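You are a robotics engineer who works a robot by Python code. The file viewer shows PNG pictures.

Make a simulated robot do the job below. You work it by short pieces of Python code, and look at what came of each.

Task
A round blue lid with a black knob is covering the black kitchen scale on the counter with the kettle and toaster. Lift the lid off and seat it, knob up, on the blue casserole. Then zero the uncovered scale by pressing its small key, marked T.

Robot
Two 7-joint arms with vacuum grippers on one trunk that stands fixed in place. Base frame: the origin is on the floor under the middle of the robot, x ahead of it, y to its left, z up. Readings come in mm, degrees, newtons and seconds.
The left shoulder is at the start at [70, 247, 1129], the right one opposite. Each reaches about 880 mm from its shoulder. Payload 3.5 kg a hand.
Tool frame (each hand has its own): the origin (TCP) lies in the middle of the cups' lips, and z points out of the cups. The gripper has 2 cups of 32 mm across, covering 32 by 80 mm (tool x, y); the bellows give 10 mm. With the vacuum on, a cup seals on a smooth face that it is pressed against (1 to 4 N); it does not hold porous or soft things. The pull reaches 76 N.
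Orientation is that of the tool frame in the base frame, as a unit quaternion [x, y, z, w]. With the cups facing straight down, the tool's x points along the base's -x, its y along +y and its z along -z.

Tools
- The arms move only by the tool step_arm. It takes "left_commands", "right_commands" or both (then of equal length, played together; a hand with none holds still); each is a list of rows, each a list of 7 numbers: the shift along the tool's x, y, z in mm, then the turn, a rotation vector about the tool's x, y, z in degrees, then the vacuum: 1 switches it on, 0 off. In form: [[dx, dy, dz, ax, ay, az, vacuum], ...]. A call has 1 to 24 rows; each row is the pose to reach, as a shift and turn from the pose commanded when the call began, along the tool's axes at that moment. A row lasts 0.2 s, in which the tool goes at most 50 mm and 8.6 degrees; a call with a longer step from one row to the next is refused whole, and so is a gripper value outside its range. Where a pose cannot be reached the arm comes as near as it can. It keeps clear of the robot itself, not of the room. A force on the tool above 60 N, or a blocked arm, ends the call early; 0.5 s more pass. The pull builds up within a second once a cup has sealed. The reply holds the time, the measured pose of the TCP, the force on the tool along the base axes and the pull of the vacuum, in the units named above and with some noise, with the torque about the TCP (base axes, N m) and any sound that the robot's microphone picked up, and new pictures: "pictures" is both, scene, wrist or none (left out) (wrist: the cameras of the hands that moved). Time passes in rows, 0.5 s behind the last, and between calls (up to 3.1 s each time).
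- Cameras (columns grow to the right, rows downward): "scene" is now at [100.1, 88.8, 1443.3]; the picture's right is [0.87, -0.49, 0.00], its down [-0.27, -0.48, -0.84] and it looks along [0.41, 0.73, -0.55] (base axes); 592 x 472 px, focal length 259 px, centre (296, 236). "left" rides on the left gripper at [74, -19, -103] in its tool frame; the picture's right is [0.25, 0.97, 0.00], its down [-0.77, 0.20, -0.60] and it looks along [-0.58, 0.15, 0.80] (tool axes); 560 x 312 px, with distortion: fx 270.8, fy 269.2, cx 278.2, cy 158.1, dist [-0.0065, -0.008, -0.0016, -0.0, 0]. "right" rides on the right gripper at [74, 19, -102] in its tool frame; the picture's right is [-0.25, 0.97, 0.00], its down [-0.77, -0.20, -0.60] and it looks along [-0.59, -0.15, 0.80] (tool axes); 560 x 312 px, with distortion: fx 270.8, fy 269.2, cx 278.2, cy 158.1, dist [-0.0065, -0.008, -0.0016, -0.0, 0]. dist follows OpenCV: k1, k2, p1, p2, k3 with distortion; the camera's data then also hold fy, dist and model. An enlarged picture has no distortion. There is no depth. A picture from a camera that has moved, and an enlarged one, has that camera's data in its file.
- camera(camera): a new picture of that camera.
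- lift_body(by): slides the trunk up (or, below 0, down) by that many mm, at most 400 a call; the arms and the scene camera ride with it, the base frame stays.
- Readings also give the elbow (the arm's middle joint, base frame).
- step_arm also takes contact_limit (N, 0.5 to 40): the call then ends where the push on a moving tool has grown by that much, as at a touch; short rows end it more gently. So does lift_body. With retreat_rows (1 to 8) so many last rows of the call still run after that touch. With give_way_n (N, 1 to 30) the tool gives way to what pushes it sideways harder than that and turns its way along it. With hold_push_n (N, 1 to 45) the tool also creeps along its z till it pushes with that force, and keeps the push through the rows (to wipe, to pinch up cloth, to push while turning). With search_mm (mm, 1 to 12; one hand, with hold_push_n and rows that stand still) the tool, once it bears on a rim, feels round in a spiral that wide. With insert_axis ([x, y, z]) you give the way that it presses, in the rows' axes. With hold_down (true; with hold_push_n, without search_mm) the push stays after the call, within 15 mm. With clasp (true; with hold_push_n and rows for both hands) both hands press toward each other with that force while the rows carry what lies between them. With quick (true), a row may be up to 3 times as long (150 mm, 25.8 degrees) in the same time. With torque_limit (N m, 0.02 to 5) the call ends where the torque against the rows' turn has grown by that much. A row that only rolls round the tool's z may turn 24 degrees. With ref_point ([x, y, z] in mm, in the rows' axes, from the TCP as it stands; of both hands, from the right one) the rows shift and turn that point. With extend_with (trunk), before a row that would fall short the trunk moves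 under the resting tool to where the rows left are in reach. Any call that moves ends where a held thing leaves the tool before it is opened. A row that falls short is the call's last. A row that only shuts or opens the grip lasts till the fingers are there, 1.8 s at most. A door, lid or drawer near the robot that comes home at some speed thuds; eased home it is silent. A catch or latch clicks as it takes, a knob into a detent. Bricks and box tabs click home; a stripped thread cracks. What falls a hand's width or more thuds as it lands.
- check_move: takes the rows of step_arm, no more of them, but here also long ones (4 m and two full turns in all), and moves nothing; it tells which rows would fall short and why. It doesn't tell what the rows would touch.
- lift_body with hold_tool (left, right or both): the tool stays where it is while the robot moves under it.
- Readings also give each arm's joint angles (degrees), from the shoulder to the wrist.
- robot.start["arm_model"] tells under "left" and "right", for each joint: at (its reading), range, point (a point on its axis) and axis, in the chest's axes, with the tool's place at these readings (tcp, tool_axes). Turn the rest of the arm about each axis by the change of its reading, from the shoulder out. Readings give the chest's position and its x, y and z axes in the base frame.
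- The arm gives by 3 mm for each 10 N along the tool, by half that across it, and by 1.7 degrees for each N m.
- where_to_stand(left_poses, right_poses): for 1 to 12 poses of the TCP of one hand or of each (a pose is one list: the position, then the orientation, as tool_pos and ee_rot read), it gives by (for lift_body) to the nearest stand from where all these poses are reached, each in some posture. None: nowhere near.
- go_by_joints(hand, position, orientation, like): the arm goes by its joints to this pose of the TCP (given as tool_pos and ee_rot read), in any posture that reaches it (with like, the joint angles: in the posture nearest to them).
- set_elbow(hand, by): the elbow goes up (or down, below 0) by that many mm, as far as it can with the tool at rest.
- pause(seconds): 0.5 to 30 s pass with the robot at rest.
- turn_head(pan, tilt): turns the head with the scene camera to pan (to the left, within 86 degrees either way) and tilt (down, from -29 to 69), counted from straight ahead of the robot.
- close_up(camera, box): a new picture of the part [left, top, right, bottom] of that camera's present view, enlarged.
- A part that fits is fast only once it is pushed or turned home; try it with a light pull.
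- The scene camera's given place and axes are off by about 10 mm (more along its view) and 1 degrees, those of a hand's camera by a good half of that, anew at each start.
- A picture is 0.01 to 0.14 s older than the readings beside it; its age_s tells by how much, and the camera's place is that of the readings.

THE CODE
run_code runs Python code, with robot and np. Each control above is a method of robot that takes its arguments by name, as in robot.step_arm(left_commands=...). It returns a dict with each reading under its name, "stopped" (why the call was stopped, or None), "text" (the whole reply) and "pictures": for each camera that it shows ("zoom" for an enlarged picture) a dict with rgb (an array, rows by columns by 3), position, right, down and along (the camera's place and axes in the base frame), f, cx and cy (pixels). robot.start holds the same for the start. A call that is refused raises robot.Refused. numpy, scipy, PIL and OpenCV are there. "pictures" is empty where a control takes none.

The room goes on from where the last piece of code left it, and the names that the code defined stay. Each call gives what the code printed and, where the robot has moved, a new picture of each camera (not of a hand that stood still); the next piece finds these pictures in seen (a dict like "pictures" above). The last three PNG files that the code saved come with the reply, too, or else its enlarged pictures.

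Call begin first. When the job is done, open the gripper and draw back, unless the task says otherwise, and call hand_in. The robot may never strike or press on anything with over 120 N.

Request:
begin()

```text
The code runs in /workdir/runs/start0.
time_s: 0.0
left_tool_pos: [380.2, 509.3, 1175.0]
left_ee_rot: [-0.001, 1.0, 0.0, 0.0]
left_ft_force: [-0.7, 0.7, -0.3]
left_wrist_torque: [-0.03, 0.01, -0.01]
left_pull: 0.1
left_joint angles: [155.5, -3.6, -68.0, 101.8, -54.9, -60.2, -14.9]
left_elbow: [228.3, 254.1, 1452.1]
right_tool_pos: [457.8, 21.2, 1193.0]
right_ee_rot: [0.0, 1.0, 0.001, -0.001]
right_ft_force: [0.0, -0.2, 0.0]
right_wrist_torque: [-0.01, 0.02, 0.0]
right_pull: 0.0
right_joint angles: [153.8, -4.9, 55.7, 84.0, 56.0, -67.3, -0.2]
right_elbow: [240.8, -190.8, 1438.9]
trunk travel left (down, up): [-625.0, 215.0]
chest position: [0.4, 0.1, 1129.1]
chest axes: [[1.0, 0.0, -0.0001], [0.0, 1.0, -0.0001], [0.0001, 0.0001, 1.0]]
head pan, tilt: [60.5, 33.1]
at 0 s; pictures: scene, right, left
```

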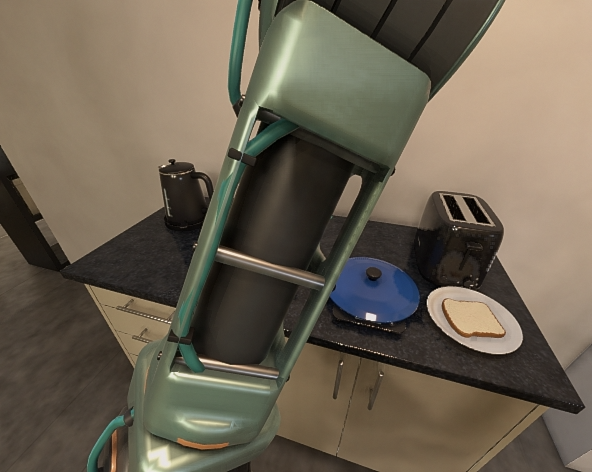

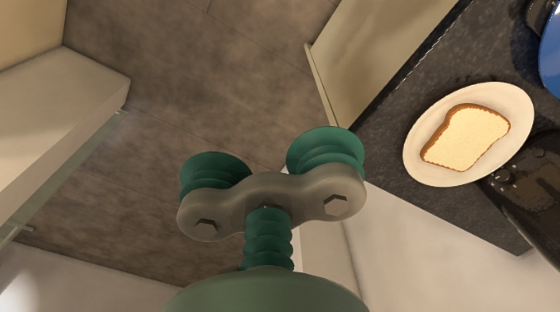

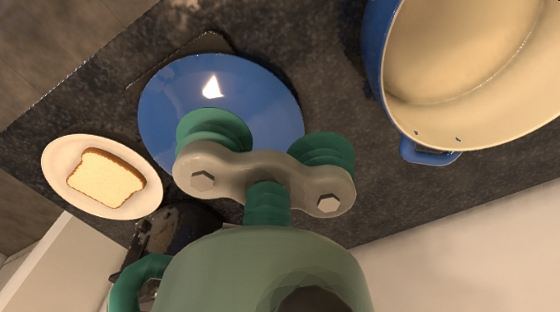

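```python
s=robot.start
for k,v in s.items():
    if k not in('pictures','text'): print(k,v)
for c,p in s['pictures'].items():
    print(c,{k:(v if k!='rgb' else v.shape) for k,v in p.items()})
r=robot.close_up(camera='scene',box=[310,230,450,350])
print({k:(v if k!='rgb' else v.shape) for k,v in r['pictures']['zoom'].items()})
r2=robot.close_up(camera='left',box=[110,10,340,200])
r3=robot.close_up(camera='left',box=[340,0,560,190])
```

```text
stopped None
time_s 0.0
left_tool_pos [380.2, 509.3, 1175.0]
left_ee_rot [-0.001, 1.0, 0.0, 0.0]
left_ft_force [-0.7, 0.7, -0.3]
left_wrist_torque [-0.03, 0.01, -0.01]
left_pull 0.1
left_joint angles [155.5, -3.6, -68.0, 101.8, -54.9, -60.2, -14.9]
left_elbow [228.3, 254.1, 1452.1]
right_tool_pos [457.8, 21.2, 1193.0]
right_ee_rot [0.0, 1.0, 0.001, -0.001]
right_ft_force [0.0, -0.2, 0.0]
right_wrist_torque [-0.01, 0.02, 0.0]
right_pull 0.0
right_joint angles [153.8, -4.9, 55.7, 84.0, 56.0, -67.3, -0.2]
right_elbow [240.8, -190.8, 1438.9]
trunk travel left (down, up) [-625.0, 215.0]
chest position [0.4, 0.1, 1129.1]
chest axes [[1.0, 0.0, -0.0001], [0.0, 1.0, -0.0001], [0.0001, 0.0001, 1.0]]
head pan, tilt [60.5, 33.1]
arm_model {'left': {'at': [155.47, -3.64, -67.97, 101.83, -54.87, -60.19, -14.86], 'range': [[-66.0, 170.0], [-23.0, 147.0], [-147.0, 147.0], [2.0, 144.0], [-84.0, 84.0], [-115.0, 115.0], [-172.0, 172.0]], 'point': [[69.9, 174.0, 0.1], [69.9, 246.5, 0.1], [114.3, 239.7, 97.4], [229.2, 252.6, 321.3], [314.1, 491.7, 275.1], [379.2, 509.0, 236.4], [379.2, 509.0, 181.4]], 'axis': [[0.0, -1.0, -0.0001], [-0.9098, -0.0001, 0.4151], [-0.4143, 0.0636, -0.9079], [-0.8335, 0.3743, 0.4065], [0.4804, 0.1273, 0.8678], [0.2563, -0.9666, -0.0001], [-0.0001, -0.0001, 1.0]], 'slides': [False, False, False, False, False, False, False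], 'tcp': [379.3, 509.0, 46.4], 'tool_axes': [[-1.0, 0.0001, -0.0001], [0.0001, 1.0, 0.0001], [0.0001, 0.0001, -1.0]]}, 'right': {'at': [153.83, -4.87, 55.73, 83.96, 56.05, -67.27, -0.2], 'range': [[-66.0, 170.0], [-23.0, 147.0], [-147.0, 147.0], [2.0, 144.0], [-84.0, 84.0], [-115.0, 115.0], [-172.0, 172.0]], 'point': [[69.9, -174.4, 0.1], [69.9, -246.9, 0.0], [117.0, -237.8, 95.9], [241.6, -191.0, 309.9], [386.3, 20.9, 283.4], [457.9, 20.7, 253.3], [457.9, 20.7, 198.3]], 'axis': [[0.0, -1.0, -0.0001], [0.8975, 0.0001, -0.441], [0.4394, 0.0848, 0.8943], [-0.7628, 0.561, 0.3216], [-0.387, 0.0023, -0.9221], [-0.0037, -1.0, -0.0009], [-0.0008, 0.0009, -1.0]], 'slides': [False, False, False, False, False, False, False], 'tcp': [457.7, 20.8, 63.3], 'tool_axes': [[-1.0, 0.0002, 0.0008], [0.0002, 1.0, 0.0009], [-0.0008, 0.0009, -1.0]]}}
scene {'position': array([ 100.1,   88.8, 1443.3]), 'right': array([ 0.8708, -0.4917,  0.    ]), 'down': array([-0.2684, -0.4753, -0.8379]), 'along': array([ 0.412 ,  0.7296, -0.5458]), 'f': 258.8, 'cx': 296.0, 'cy': 236.0, 'age_s': 0.107, 'rgb': (472, 592, 3)}
right {'position': array([ 384.9,   42. , 1294.7]), 'right': array([ 2.521e-01,  9.677e-01, -7.000e-04]), 'down': array([ 0.7714, -0.2004,  0.6039]), 'along': array([ 0.5842, -0.1528, -0.7971]), 'f': 270.8, 'cx': 278.2, 'cy': 158.1, 'fy': 269.2, 'dist': array([-0.0065, -0.008 , -0.0016, -0.    ,  0.    ]), 'model': 'radial', 'age_s': 0.097, 'rgb': (312, 560, 3)}
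left {'position': array([ 305.3,  490. , 1276.8]), 'right': array([-2.526e-01,  9.676e-01, -1.000e-04]), 'down': array([0.7711, 0.2014, 0.6039]), 'along': array([ 0.5844,  0.1524, -0.797 ]), 'f': 270.8, 'cx': 278.2, 'cy': 158.1, 'fy': 269.2, 'dist': array([-0.0065, -0.008 , -0.0016, -0.    ,  0.    ]), 'model': 'radial', 'age_s': 0.089, 'rgb': (312, 560, 3)}
{'position': array([ 100.1,   88.8, 1443.3]), 'right': array([ 0.8708, -0.4917,  0.    ]), 'down': array([-0.2684, -0.4753, -0.8379]), 'along': array([ 0.412 ,  0.7296, -0.5458]), 'f': 1018.0, 'cx': -34.4, 'cy': 23.6, 'age_s': 0.107, 'rgb': (472, 592, 3)}
at 0 s; pictures: 002_zoom.png, 003_zoom.png, 004_zoom.png
```

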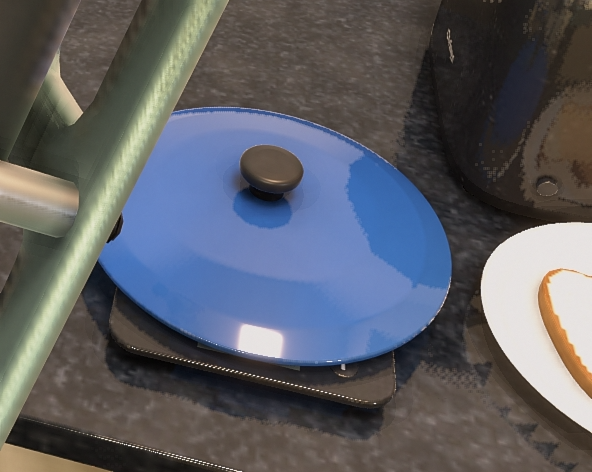

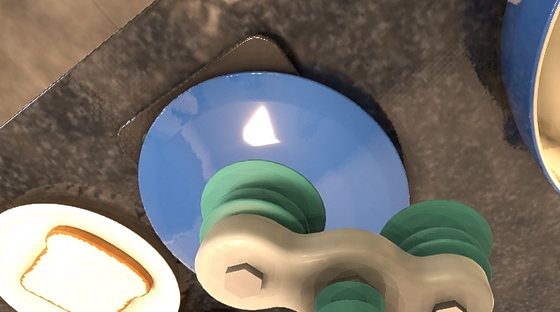

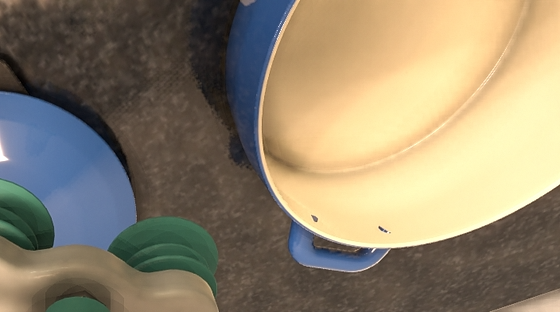

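```python
import cv2, pickle
from PIL import Image
from scipy.spatial.transform import Rotation as Rot, Slerp
from scipy.optimize import least_squares
np.set_printoptions(precision=2,suppress=True)
ST={'last':robot.start}
def ray(p,u,v):
    if 'dist' in p and p.get('dist') is not None:
        K=np.array([[p['f'],0,p['cx']],[0,p.get('fy',p['f']),p['cy']],[0,0,1.]])
        x,y=cv2.undistortPoints(np.array([[[u,v]]],float),K,np.array(p['dist'],float))[0,0]
    else:
        x=(u-p['cx'])/p['f'];y=(v-p['cy'])/p.get('fy',p['f'])
    d=np.array(p['along'])+x*np.array(p['right'])+y*np.array(p['down'])
    return np.array(p['position'],float),d/np.linalg.norm(d)
def proj(p,X):
    X=np.atleast_2d(X)-np.array(p['position'])
    x=X@p['right']/(X@p['along']);y=X@p['down']/(X@p['along'])
    if 'dist' in p and p.get('dist') is not None:
        k1,k2,p1,p2,k3=p['dist'];r2=x*x+y*y;s=1+k1*r2+k2*r2*r2+k3*r2**3
        x,y=x*s+2*p1*x*y+p2*(r2+2*x*x),y*s+p1*(r2+2*y*y)+2*p2*x*y
    return np.stack([p['cx']+p['f']*x,p['cy']+p.get('fy',p['f'])*y],1)
def onz(p,u,v,z):
    o,d=ray(p,u,v);return o+d*(z-o[2])/d[2]
def tri(obs):
    A=np.zeros((3,3));b=np.zeros(3);rs=[ray(*o) for o in obs]
    for o,d in rs:
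        M=np.eye(3)-np.outer(d,d);A+=M;b+=M@o
    X=np.linalg.solve(A,b)
    return X,[float(np.linalg.norm(np.cross(X-o,d))) for o,d in rs]
def pose(hand='left'):
    r=ST['last'];return np.array(r[hand+'_tool_pos'],float),Rot.from_quat(r[hand+'_ee_rot'])
def rep(r,hand='left'):
    ST['last']=r
    print('t',r['time_s'],'stop',r['stopped'],'pos',r[hand+'_tool_pos'],'q',r[hand+'_ee_rot'],'F',r[hand+'_ft_force'],'T',r[hand+'_wrist_torque'],'pull',r[hand+'_pull'],'J',r[hand+'_joint angles'],'elb',r[hand+'_elbow'])
    return r
DOWN=Rot.from_quat([0,1,0,0])
def RZ(a): return Rot.from_euler('z',a,degrees=True)*DOWN
def mkrows(pos,R=None,vac=0,hand='left',step=30,astep=6,hold=0):
    p0,R0=pose(hand)
    if R is None: R=R0
    d=R0.inv().apply(np.array(pos,float)-p0);rv=np.degrees((R0.inv()*R).as_rotvec())
    n=int(max(1,np.ceil(np.linalg.norm(d)/step),np.ceil(np.linalg.norm(rv)/astep)))
    rows=[list(map(float,np.r_[d*i/n,rv*i/n]))+[vac] for i in range(1,n+1)]
    return rows+[rows[-1]]*hold
def move(pos,R=None,vac=0,hand='left',step=30,astep=6,hold=0,pictures='none',**kw):
    rows=mkrows(pos,R,vac,hand,step,astep,hold)
    assert len(rows)<=24,len(rows)
    return rep(robot.step_arm(**{hand+'_commands':rows},pictures=pictures,**kw),hand)
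def chk(pos,R=None,hand='left',step=45,astep=8):
    r=robot.check_move(**{hand+'_commands':mkrows(pos,R,0,hand,step,astep)});print(r['text'])
def save(p,name,s=2):
    im=Image.fromarray(np.asarray(p['rgb']).astype('uint8'));im.resize((im.width*s,im.height*s),Image.LANCZOS).save(name)
V={}
V['s0']=robot.start['pictures']['scene'];V['l0']=robot.start['pictures']['left'];V['r0']=robot.start['pictures']['right']
V['sz0']=r['pictures']['zoom']
print(onz(V['sz0'],271,165,960))
chk([500,440,1200],DOWN)
```

```text
[564.26 465.46 960.  ]
every row is in reach
at 0 s; pictures: scene
```

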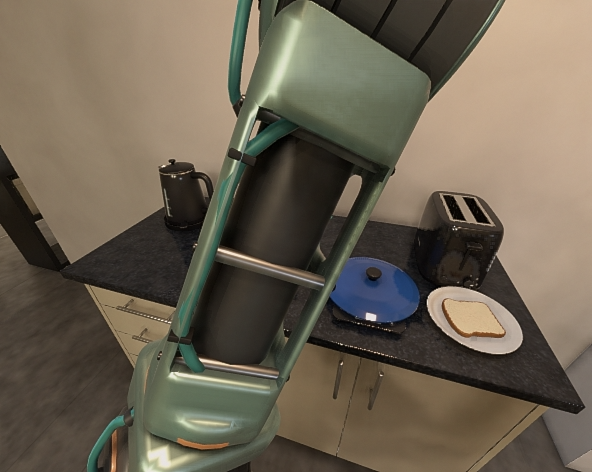

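```python
r=move([490,450,1190],DOWN,pictures='both')
V['l1']=r['pictures']['left'];V['s1']=r['pictures']['scene']
save(V['l1'],'a.png')
```

```text
t 1.6 stop None pos [489.4, 449.9, 1190.0] q [-0.001, 1.0, 0.0, -0.001] F [-0.2, -0.7, -0.1] T [0.0, 0.03, -0.02] pull 0.0 J [154.5, 0.3, -47.2, 86.2, -53.0, -67.0, 6.4] elb [245.4, 268.7, 1440.7]
at 2 s; pictures: scene, left, a.png
```

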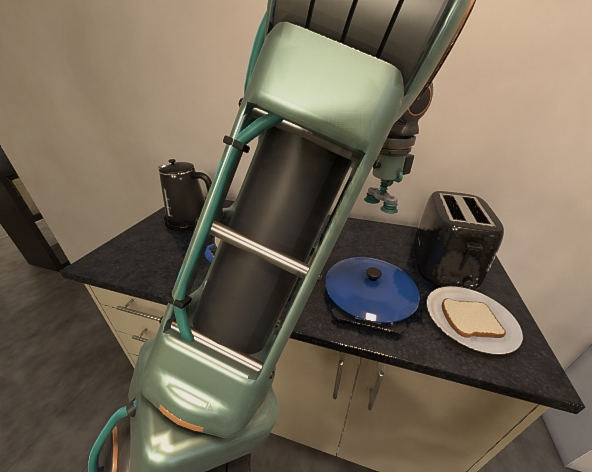

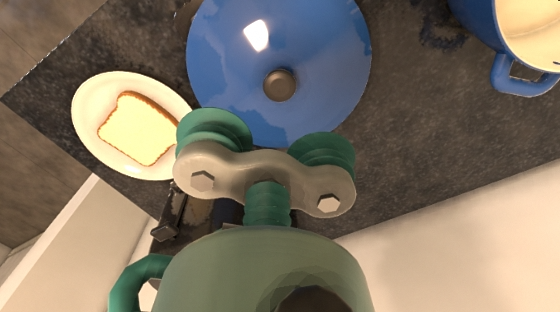

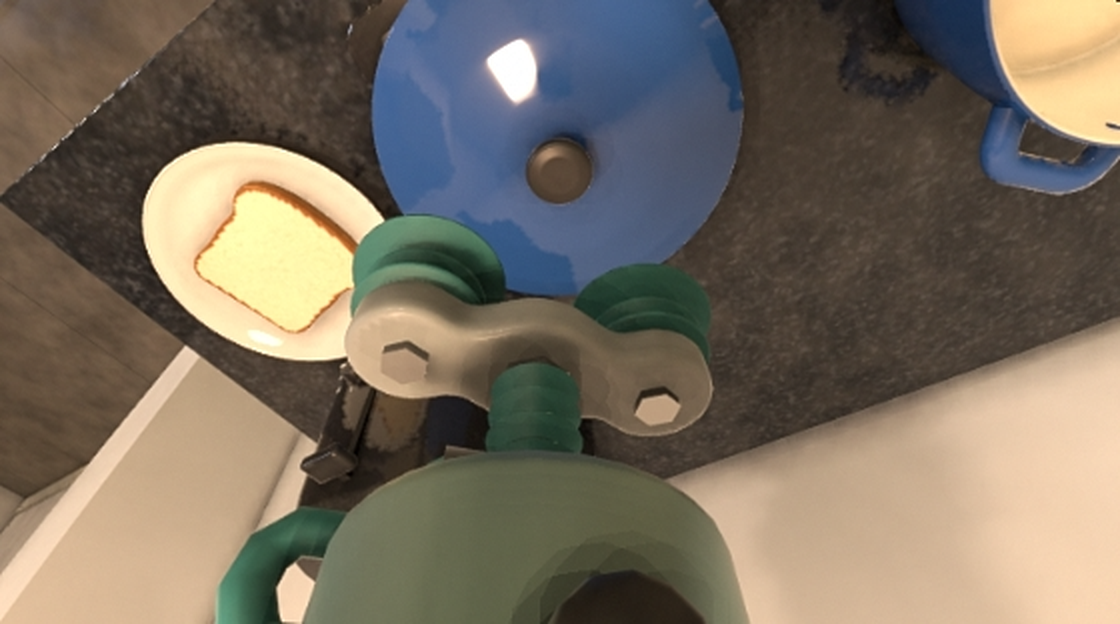

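```python
print(tri([(V['sz0'],271,165),(V['l1'],279.7,85.8)]))
z=robot.close_up(camera='left',box=[180,0,380,150]);V['lz1']=z['pictures']['zoom']
r=move([420,430,1190],DOWN,pictures='wrist');V['l2']=r['pictures']['left'];save(V['l2'],'a.png')
r=move([400,600,1190],DOWN,pictures='wrist');V['l3']=r['pictures']['left'];save(V['l3'],'b.png')
r=move([290,690,1190],DOWN,pictures='both');V['l4']=r['pictures']['left'];save(V['l4'],'c.png');V['s4']=r['pictures']['scene']
```

```text
(array([546.54, 459.8 , 971.41]), [7.067718264128992, 7.067718264128898])
t 2.7 stop None pos [419.2, 430.1, 1189.0] q [0.0, 1.0, 0.0, 0.002] F [0.1, -0.3, 0.6] T [0.0, 0.02, 0.01] pull 0.0 J [159.7, -9.4, -55.5, 102.5, -54.2, -62.5, -2.2] elb [211.6, 214.1, 1458.6]
t 4.4 stop None pos [400.0, 599.9, 1190.8] q [0.0, 1.0, 0.0, 0.001] F [-0.6, -0.8, 1.3] T [0.03, -0.01, -0.04] pull 0.1 J [155.9, 12.5, -64.0, 81.6, -51.8, -69.0, -13.6] elb [223.7, 354.0, 1436.6]
t 6.0 stop None pos [293.4, 691.1, 1191.2] q [0.001, 1.0, 0.001, -0.003] F [0.0, 0.2, -1.2] T [0.02, 0.02, -0.01] pull 0.3 J [159.0, 21.4, -80.5, 76.8, -57.6, -69.6, -25.0] elb [189.3, 405.0, 1424.1]
at 6 s; pictures: scene, left, a.png, b.png, c.png
```

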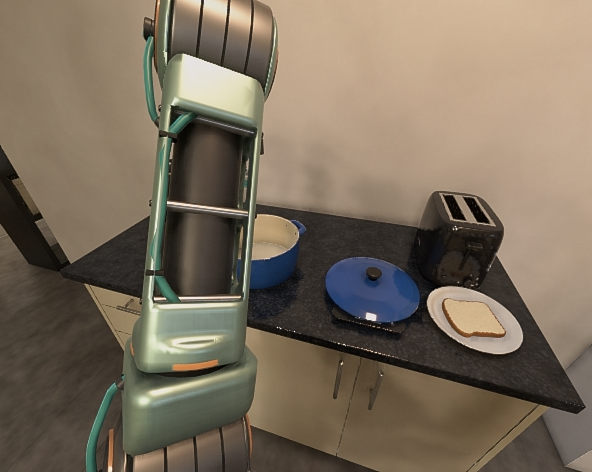

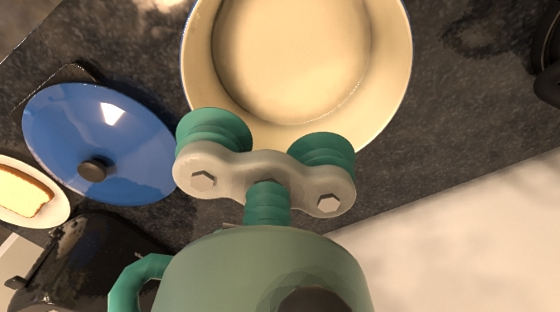

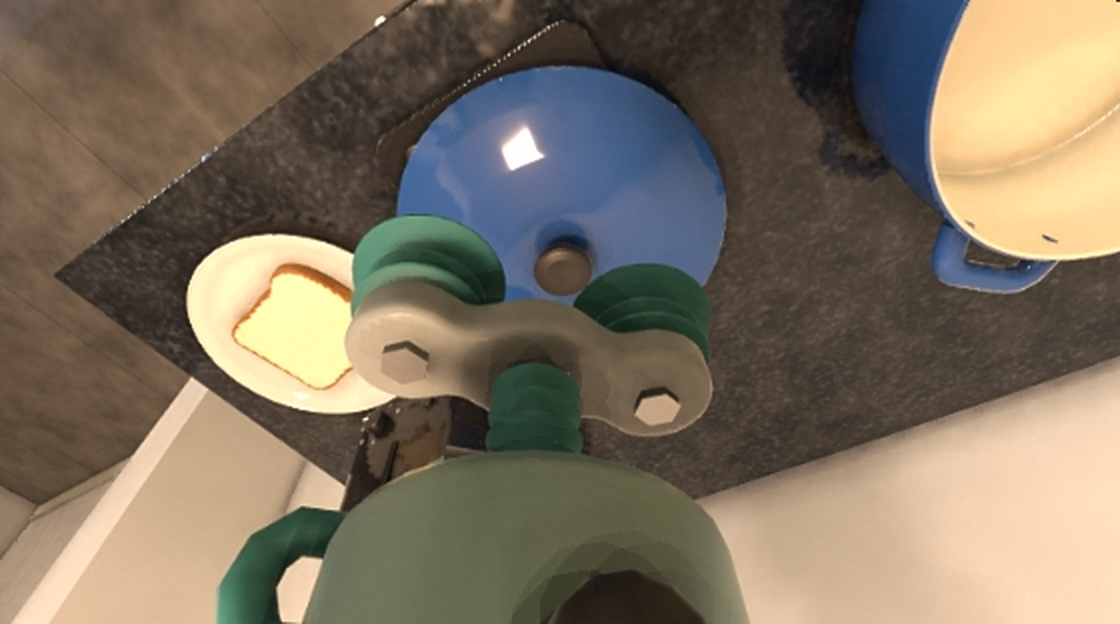

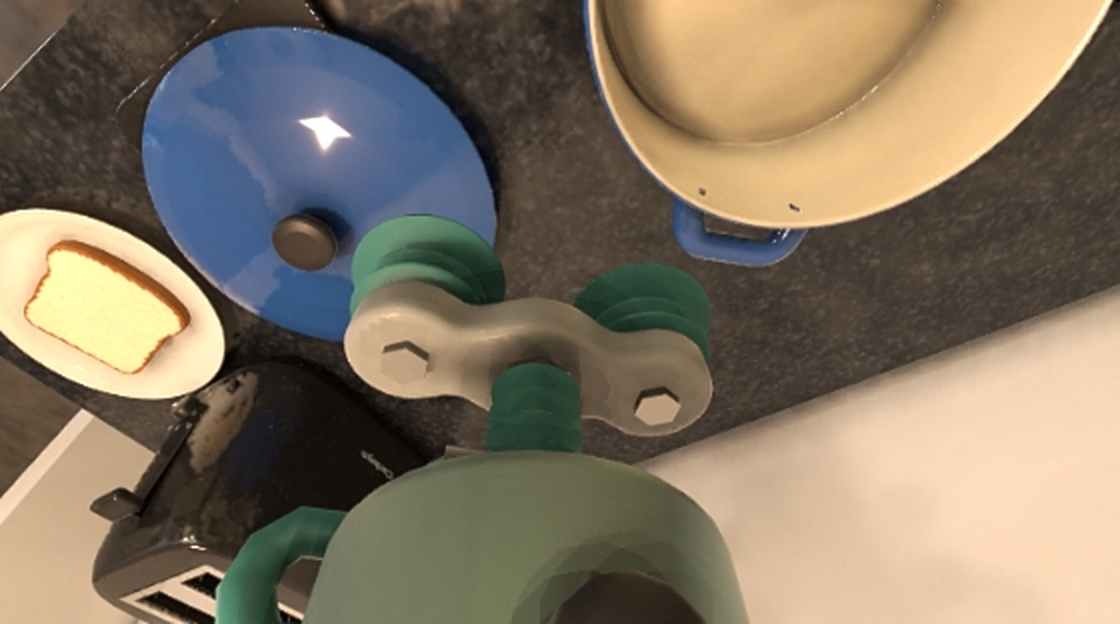

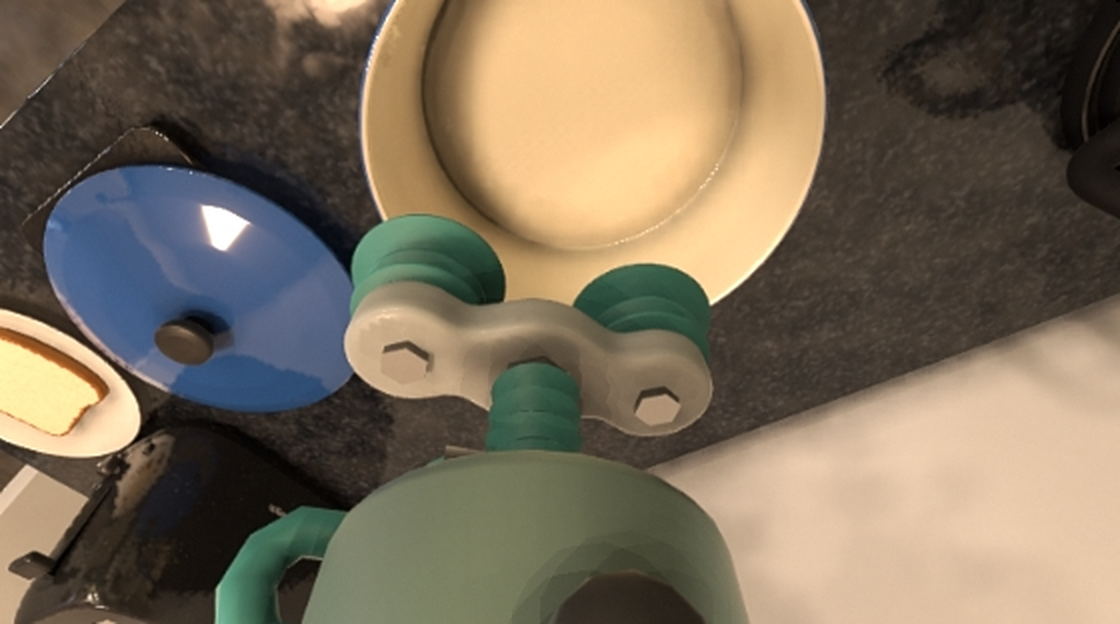

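```python
obs=[(V['l1'],279.7,85.5),(V['l2'],281.3,134.3),(V['l3'],151.8,120.8),(V['l4'],91.8,171.3)]
K,e=tri(obs);print(K,e)
for o in obs: print(proj(o[0],K),o[1:])
print(proj(V['sz0'],K))
r=move([220,660,1220],DOWN,pictures='both');V['l5']=r['pictures']['left'];save(V['l5'],'a.png');V['s5']=r['pictures']['scene']
```

```text
[538.35 464.43 979.06] [1.5371468567492856, 1.549136030095768, 0.7279567146505207, 2.4837577498063768]
[[280.48  86.52]] (279.7, 85.5)
[[280.98 135.39]] (281.3, 134.3)
[[152.27 120.44]] (151.8, 120.8)
[[ 90.85 169.83]] (91.8, 171.3)
[[248.75 157.07]]
t 7.1 stop None pos [217.0, 658.3, 1220.2] q [0.001, 1.0, 0.0, 0.004] F [-0.2, -0.3, 0.1] T [0.0, -0.02, -0.01] pull 0.0 J [162.6, 14.1, -92.3, 87.1, -61.4, -69.0, -32.8] elb [167.9, 362.8, 1451.3]
at 7 s; pictures: scene, left, a.png
```

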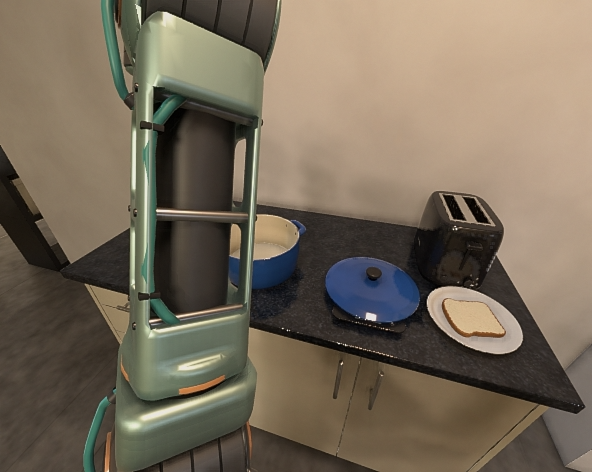

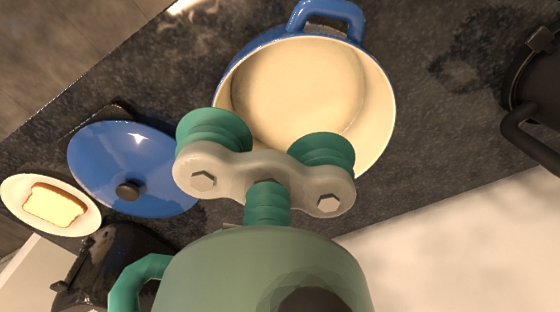

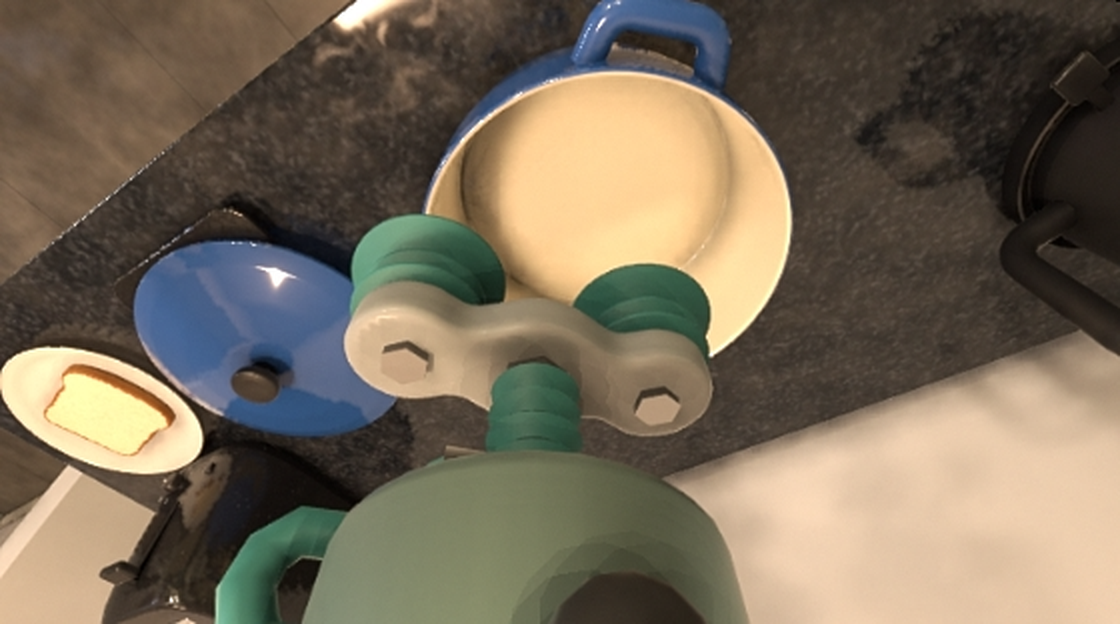

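```python
from scipy import ndimage as ndi
gm=np.zeros((312,560),np.uint8)
cv2.fillPoly(gm,[np.array([(170,175),(172,125),(185,108),(210,103),(240,111),(256,135),(258,145),(283,147),(295,133),(325,127),(352,138),(360,165),(360,205),(335,222),(352,240),(375,270),(380,312),(103,312),(106,275),(140,250),(175,245),(200,228),(238,220),(236,203),(190,203)])],1)
gm=cv2.dilate(gm,np.ones((5,5),np.uint8))
def edgepts(p,score,seed,thr,usegm=True):
    sc=ndi.gaussian_filter(score,0.6)
    m=sc>thr
    lab,n=ndi.label(m);m=ndi.binary_fill_holes(lab==lab[seed[1],seed[0]])
    S=4
    big=cv2.resize(np.where(ndi.binary_dilation(m,iterations=2),np.where(ndi.binary_erosion(m,iterations=2),thr+50,sc),thr-50).astype(np.float32),None,fx=S,fy=S,interpolation=cv2.INTER_LINEAR)>thr
    c=max(cv2.findContours(big.astype(np.uint8),cv2.RETR_EXTERNAL,cv2.CHAIN_APPROX_NONE)[0],key=len)[:,0,:].astype(float)
    c=(c+.5)/S-.5
    H,W=m.shape
    ok=(c[:,0]>2)&(c[:,1]>2)&(c[:,0]<W-3)&(c[:,1]<H-3)
    c=c[ok]
    if usegm: c=c[gm[np.round(c[:,1]).astype(int),np.round(c[:,0]).astype(int)]==0]
    return c[::12]
def blue(p):
    a=p['rgb'].astype(float);return a[...,2]-a[...,0]
def cream(p):
    a=p['rgb'].astype(float);return a[...,0]
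LE={k:edgepts(V[k],blue(V[k]),sd,12) for k,sd in dict(l0=(250,80),l1=(320,60),l2=(310,80),l3=(120,60),l4=(70,120),l5=(100,160)).items()}
CE={k:edgepts(V[k],cream(V[k]),sd,135) for k,sd in dict(l0=(470,60),l2=(520,40),l3=(400,40),l4=(300,50),l5=(300,90)).items()}
def rays(p,pts):
    return np.array(p['position'],float),np.array([ray(p,u,v)[1] for u,v in pts])
def fitc(E,x0,tilt=False):
    RR={k:rays(V[k],E[k]) for k in E}
    def f(x):
        out=[]
        n=np.array([x[4],x[5],1.]) if tilt else np.array([0,0,1.])
        for k,(o,d) in RR.items():
            t=((x[:3]-o)@n)/(d@n);P=o+d*t[:,None]
            out.append(np.linalg.norm(P-x[:3],axis=1)-x[3])
        return out
    s=least_squares(lambda x:np.concatenate(f(x)),x0,loss='soft_l1',f_scale=1.)
    print(s.x,[ (k,round(float(np.median(np.abs(e))),2)) for k,e in zip(E,f(s.x))]);return s.x
L=fitc(LE,[538,464,930,120]);fitc(LE,[538,464,930,120,0,0],True)
C=fitc(CE,[340,720,1000,120]);fitc(CE,[340,720,1000,120,0,0],True)
def circ(c,r,n=120):
    a=np.linspace(0,2*np.pi,n);return np.c_[c[0]+r*np.cos(a),c[1]+r*np.sin(a),np.full(n,c[2])]
def overlay(p,curves,pts=None,s=2):
    im=cv2.resize(np.ascontiguousarray(p['rgb']).astype('uint8'),None,fx=s,fy=s,interpolation=cv2.INTER_CUBIC)
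    for cu in curves:
        for q in proj(p,cu):
            if np.all(np.abs(q)<5000): cv2.circle(im,tuple(int(round(x)) for x in (q+.5)*s-.5),1,(255,0,0),-1)
    if pts is not None:
        for q in pts: cv2.circle(im,tuple(int(round(x)) for x in (q+.5)*s-.5),1,(0,255,0),-1)
    return im
ims=[overlay(V[k],[circ(L,L[3]),circ(C,C[3])],np.r_[LE[k],CE[k]]) for k in('l2','l5')]
Image.fromarray(np.vstack(ims)).save('a.png')
```

```text
[542.16 463.79 930.77 124.38] [('l0', 0.77), ('l1', 1.22), ('l2', 1.1), ('l3', 1.08), ('l4', 1.92), ('l5', 2.33)]
[540.18 463.77 932.61 122.66  -0.03   0.01] [('l0', 0.5), ('l1', 1.95), ('l2', 0.48), ('l3', 0.83), ('l4', 1.4), ('l5', 1.96)]
[ 322.56  725.12 1004.14  119.39] [('l0', 0.77), ('l2', 0.54), ('l3', 2.7), ('l4', 1.9), ('l5', 2.16)]
[323.03 728.6  994.78 118.61  -0.06  -0.04] [('l0', 1.5), ('l2', 0.72), ('l3', 4.65), ('l4', 1.99), ('l5', 1.54)]
at 7 s; pictures: a.png
```

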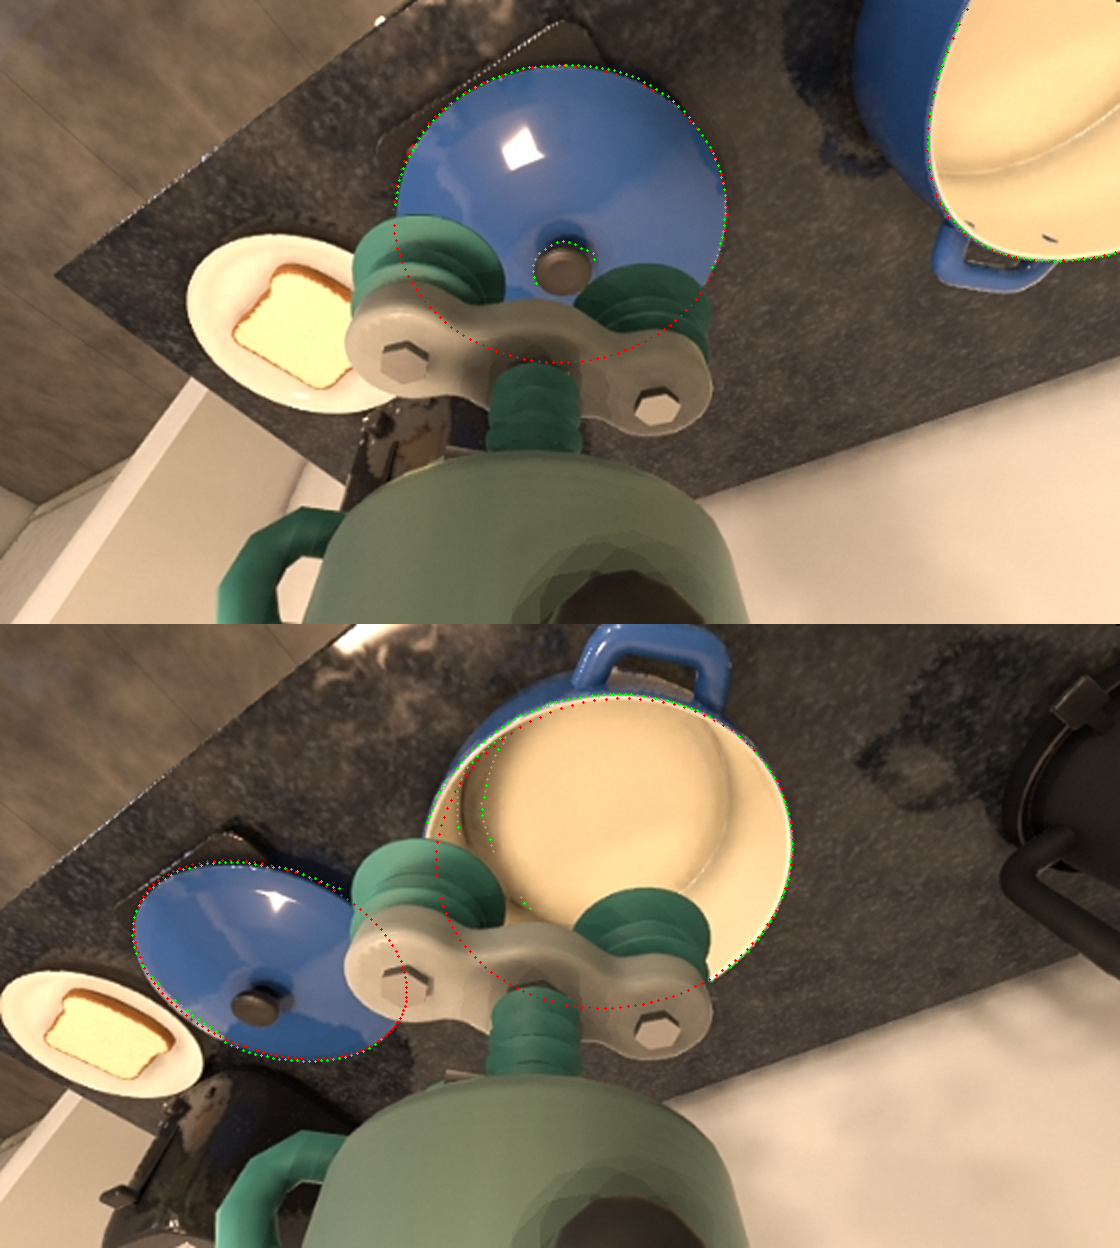

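```python
W={}
def snap(name):
    r=robot.pause(seconds=0.6);ST['last']=r
    c=robot.camera(camera='left');p=c['pictures']['left'];p['tp']=np.array(r['left_tool_pos']);p['tq']=np.array(r['left_ee_rot']);W[name]=p;return p
def look(name,c,yaw,z,back=45,side=0):
    a=np.radians(yaw+14.6)
    P=[c[0]-back*np.cos(a)-side*np.sin(a),c[1]-back*np.sin(a)+side*np.cos(a),z]
    move(P,RZ(yaw),step=35,astep=7,hold=2);return snap(name)
snap('c5')
look('c0',C,0,1240,70)
look('c1',C,60,1240,70)
look('c2',C,120,1240,70)
Image.fromarray(np.vstack([np.hstack([W['c5']['rgb'],W['c0']['rgb']]),np.hstack([W['c1']['rgb'],W['c2']['rgb']])])).save('a.png')
```

```text
t 9.1 stop None pos [253.3, 707.9, 1239.4] q [0.001, 1.0, -0.001, 0.001] F [1.4, -0.1, 0.3] T [0.02, 0.06, -0.02] pull 0.0 J [168.3, 24.4, -79.3, 69.0, -56.2, -81.2, -24.5] elb [140.3, 423.5, 1433.6]
t 12.4 stop None pos [305.3, 657.4, 1239.2] q [-0.5, 0.866, 0.002, -0.001] F [-0.1, -0.6, 0.8] T [0.01, 0.01, -0.02] pull 0.1 J [168.2, 15.2, -66.7, 80.9, -26.5, -79.5, 18.7] elb [147.9, 367.4, 1454.3]
t 15.6 stop None pos [372.4, 676.5, 1241.5] q [0.866, -0.5, -0.001, 0.002] F [-0.2, 0.6, -0.7] T [0.01, -0.02, 0.01] pull 0.0 J [163.4, 21.8, -50.6, 68.3, 4.7, -84.8, 61.4] elb [182.2, 403.7, 1434.8]
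at 16 s; pictures: scene, left, a.png
```

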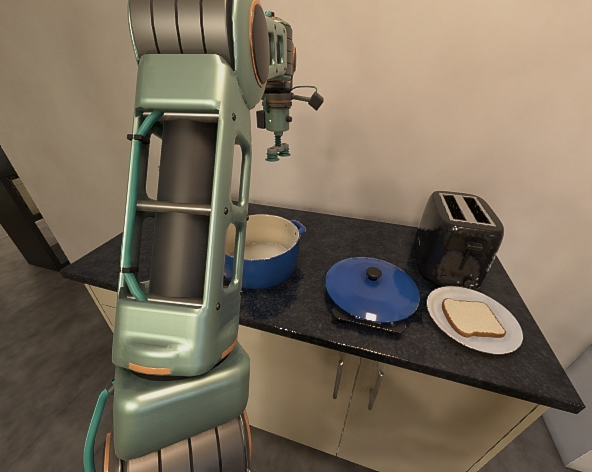

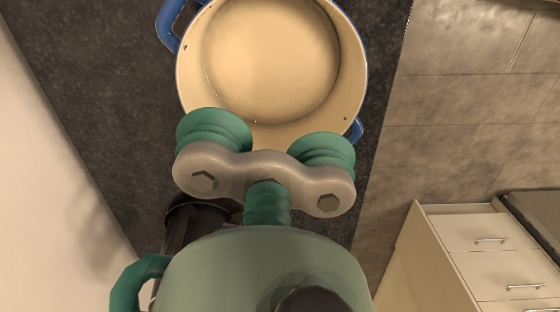

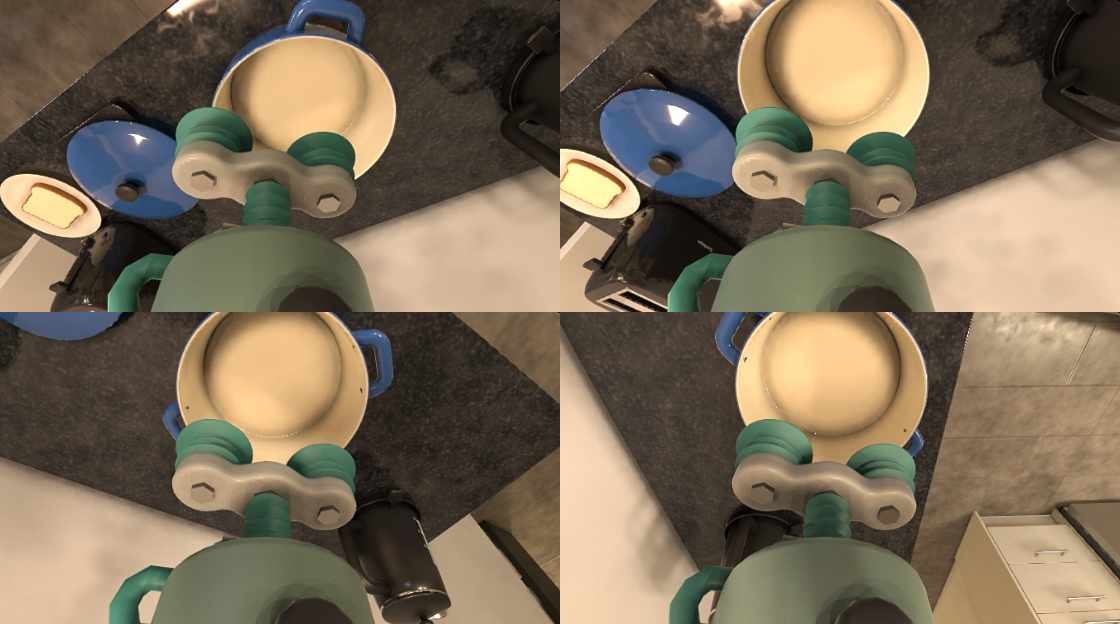

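```python
look('d2',L,120,1200,45)
look('d1',L,60,1180,45)
look('d0',L,0,1170,45)
chk([510,500,1170],RZ(-60))
Image.fromarray(np.vstack([np.hstack([W['d2']['rgb'],W['d1']['rgb']]),np.hstack([W['d0']['rgb'],W['d0']['rgb']])])).save('a.png')
```

```text
t 19.0 stop None pos [574.6, 431.6, 1200.8] q [0.866, -0.501, 0.002, 0.002] F [-1.2, 0.6, -0.6] T [0.02, -0.02, 0.03] pull 0.0 J [151.7, 10.8, -12.4, 70.7, 17.0, -78.9, 87.2] elb [263.0, 319.7, 1422.0]
t 22.2 stop None pos [529.9, 420.9, 1178.3] q [-0.503, 0.864, 0.002, 0.004] F [0.4, 0.3, -0.1] T [0.05, 0.03, -0.01] pull 0.0 J [158.0, 5.5, -24.2, 86.4, -11.6, -70.4, 47.0] elb [229.1, 292.1, 1450.0]
t 25.4 stop None pos [499.7, 450.9, 1170.8] q [0.0, 1.0, 0.001, -0.003] F [0.6, 0.0, 0.1] T [-0.01, -0.01, 0.01] pull 0.1 J [155.5, 2.1, -40.4, 88.6, -37.0, -66.8, -3.7] elb [238.7, 276.7, 1444.0]
every row is in reach
at 26 s; pictures: scene, left, a.png
```

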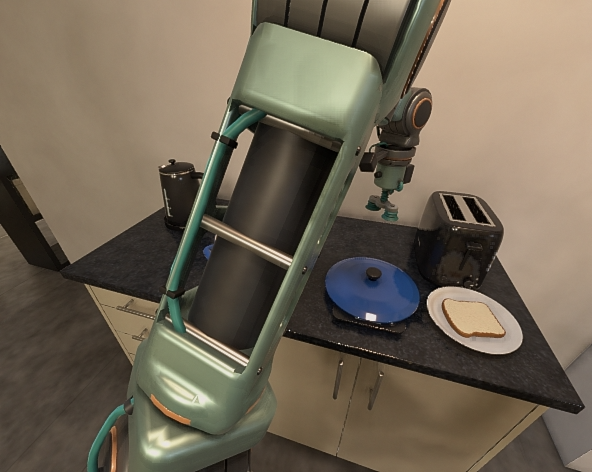

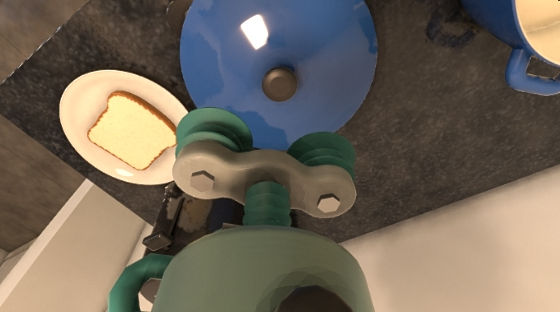

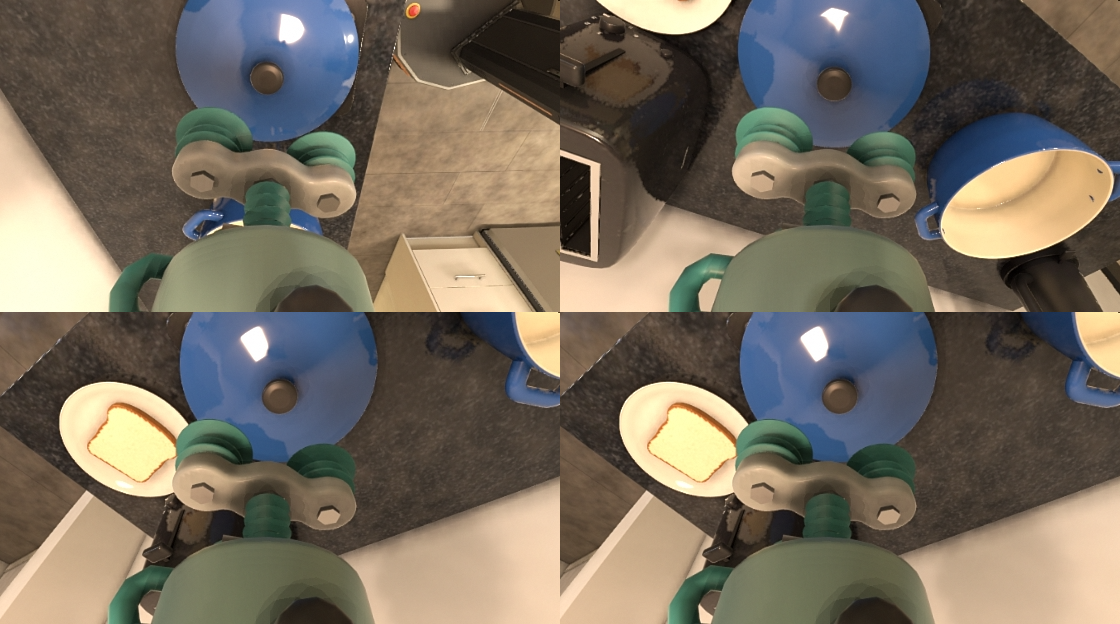

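```python
look('d3',L,-55,1170,45)
look('d4',L,0,1070,10)
z=robot.close_up(camera='left',box=[220,40,340,130]);W['z4']=z['pictures']['zoom']
z=robot.close_up(camera='scene',box=[325,245,425,325]);W['zs']=z['pictures']['zoom']
```

```text
t 28.4 stop None pos [508.9, 493.8, 1169.6] q [0.464, 0.886, -0.001, -0.001] F [-0.6, 0.1, 0.4] T [-0.02, -0.02, 0.02] pull 0.1 J [148.8, 6.3, -49.5, 78.2, -56.3, -66.4, -48.1] elb [271.8, 308.9, 1421.2]
t 31.4 stop None pos [531.9, 460.8, 1070.8] q [0.001, 1.0, -0.003, 0.003] F [1.1, 0.3, -0.7] T [-0.02, -0.01, -0.06] pull 0.0 J [144.6, 3.9, -39.5, 90.2, -34.5, -53.9, -6.5] elb [294.4, 290.6, 1404.0]
at 32 s; pictures: scene, left, 045_zoom.png, 046_zoom.png
```

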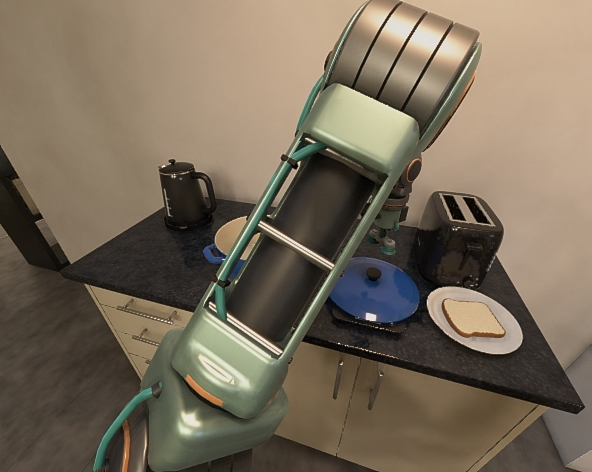

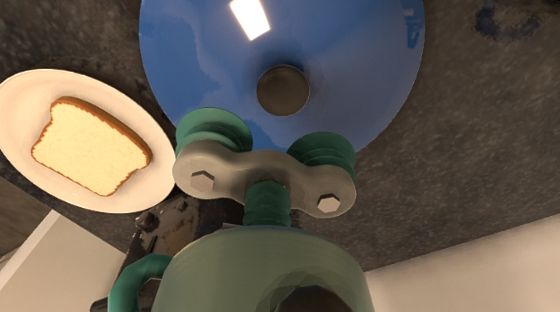

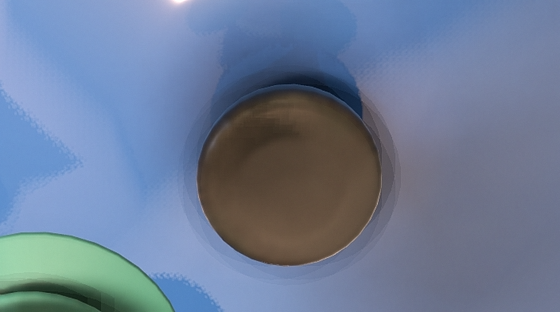

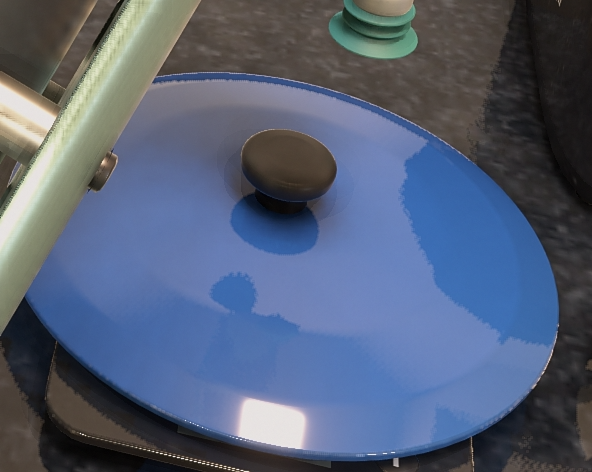

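```python
def seedof(p,X):
    return tuple(int(round(a)) for a in proj(p,X)[0])
def knobpts(p):
    u,v=proj(p,K-[0,0,4])[0]
    return edgepts(p,-blue(p),(int(u),int(v)),-12)
def lidpts(p):
    b=blue(p);best=None
    pts=proj(p,circ([L[0],L[1],945],70,40))
    for u,v in pts:
        if 3<u<556 and 3<v<308 and not gm[int(v),int(u)] and b[int(v),int(u)]>30: best=(int(u),int(v));break
    if best is None: return np.zeros((0,2))
    e=edgepts(p,b,best,12)
    o,d=rays(p,e);P=o+d*((L[2]-o[2])/d[:,2])[:,None]
    return e[np.abs(np.linalg.norm(P[:,:2]-L[:2],axis=1)-L[3])<9]
def rimpts(p):
    # radial search from outside for first bright cream pixel
    a=ndi.gaussian_filter(p['rgb'][...,0].astype(float),0.5);out=[]
    for an in np.linspace(0,2*np.pi,120,endpoint=False):
        rr=np.linspace(136,108,113)
        q=proj(p,np.c_[C[0]+rr*np.cos(an),C[1]+rr*np.sin(an),np.full(113,C[2])])
        if q[:,0].min()<1 or q[:,1].min()<1 or q[:,0].max()>558 or q[:,1].max()>310: continue
        if gm[q[:,1].astype(int),q[:,0].astype(int)].any(): continue
        val=ndi.map_coordinates(a,[q[:,1],q[:,0]],order=1)
        lo=np.median(val[:20]);hi=val.max()
        if hi-lo<70: continue
        i=np.argmax(val>(lo+hi)/2)
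        if i>3: out.append(q[i])
    return np.array(out).reshape(-1,2)
OB=[]
for k in ['c5','c0','d0','d1','d2','d3','d4']:
    OB.append((k,'L',lidpts(W[k])))
for k in ['d0','d1','d2','d3','d4']:
    OB.append((k,'K',knobpts(W[k])))
for k in ['c5','c0','c1','c2','d1']:
    OB.append((k,'C',rimpts(W[k])))
print([(k,t,len(e)) for k,t,e in OB])
def fix(p,m):
    q=dict(p);B=np.array([p['right'],p['down'],p['along']]).T
    B2=B@Rot.from_rotvec(np.radians(m[3:6])).as_matrix()
    q['position']=np.array(p['position'])+B@m[:3];q['right'],q['down'],q['along']=B2.T
    return q
def normpts(p,e):
    Kk=np.array([[p['f'],0,p['cx']],[0,p['fy'],p['cy']],[0,0,1.]])
    return cv2.undistortPoints(e[:,None,:].astype(float),Kk,np.array(p['dist'],float))[:,0]
NP=[normpts(W[k],e) for k,t,e in OB]
def res(x,parts=False):
    m=x[:6];G={'L':x[6:10],'K':x[10:14],'C':x[14:18]};out=[]
    for (k,t,e),n in zip(OB,NP):
        q=fix(W[k],m);d=q['along']+n[:,:1]*q['right']+n[:,1:]*q['down'];o=q['position'];g=G[t]
        P=o+d*((g[2]-o[2])/d[:,2])[:,None]
        out.append(np.linalg.norm(P[:,:2]-g[:2],axis=1)-g[3])
    if parts: return out
    return np.concatenate(out+[m[:3]/3,m[3:]/0.3])
s=least_squares(res,np.r_[np.zeros(6),L,K,20,C],loss='soft_l1',f_scale=0.7)
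M=s.x[:6];L2=s.x[6:10];K2=s.x[10:14];C2=s.x[14:18]
print(M,L2,K2,C2);print([(k,t,round(float(np.median(np.abs(e))),2)) for (k,t,_),e in zip(OB,res(s.x,True))])
ims=[overlay(fix(W[k],M),[circ(L2,L2[3]),circ(C2,C2[3]),circ(K2,K2[3],30)]) for k in('d1','c2')]
Image.fromarray(np.vstack(ims)).save('a.png')
```

```text
[('c5', 'L', 87), ('c0', 'L', 100), ('d0', 'L', 77), ('d1', 'L', 58), ('d2', 'L', 8), ('d3', 'L', 77), ('d4', 'L', 91), ('d0', 'K', 37), ('d1', 'K', 37), ('d2', 'K', 32), ('d3', 'K', 35), ('d4', 'K', 59), ('c5', 'C', 65), ('c0', 'C', 46), ('c1', 'C', 47), ('c2', 'C', 46), ('d1', 'C', 107)]
[ 3.15  7.61 -0.78  0.27  0.44  0.91] [543.93 471.87 929.93 125.06] [543.58 473.65 976.97  21.89] [ 323.2   725.46 1018.92  120.41]
[('c5', 'L', 1.24), ('c0', 'L', 1.32), ('d0', 'L', 0.58), ('d1', 'L', 0.34), ('d2', 'L', 1.51), ('d3', 'L', 0.43), ('d4', 'L', 0.3), ('d0', 'K', 0.7), ('d1', 'K', 1.77), ('d2', 'K', 0.68), ('d3', 'K', 0.67), ('d4', 'K', 0.57), ('c5', 'C', 0.49), ('c0', 'C', 1.02), ('c1', 'C', 0.26), ('c2', 'C', 0.21), ('d1', 'C', 0.43)]
at 32 s; pictures: a.png
```

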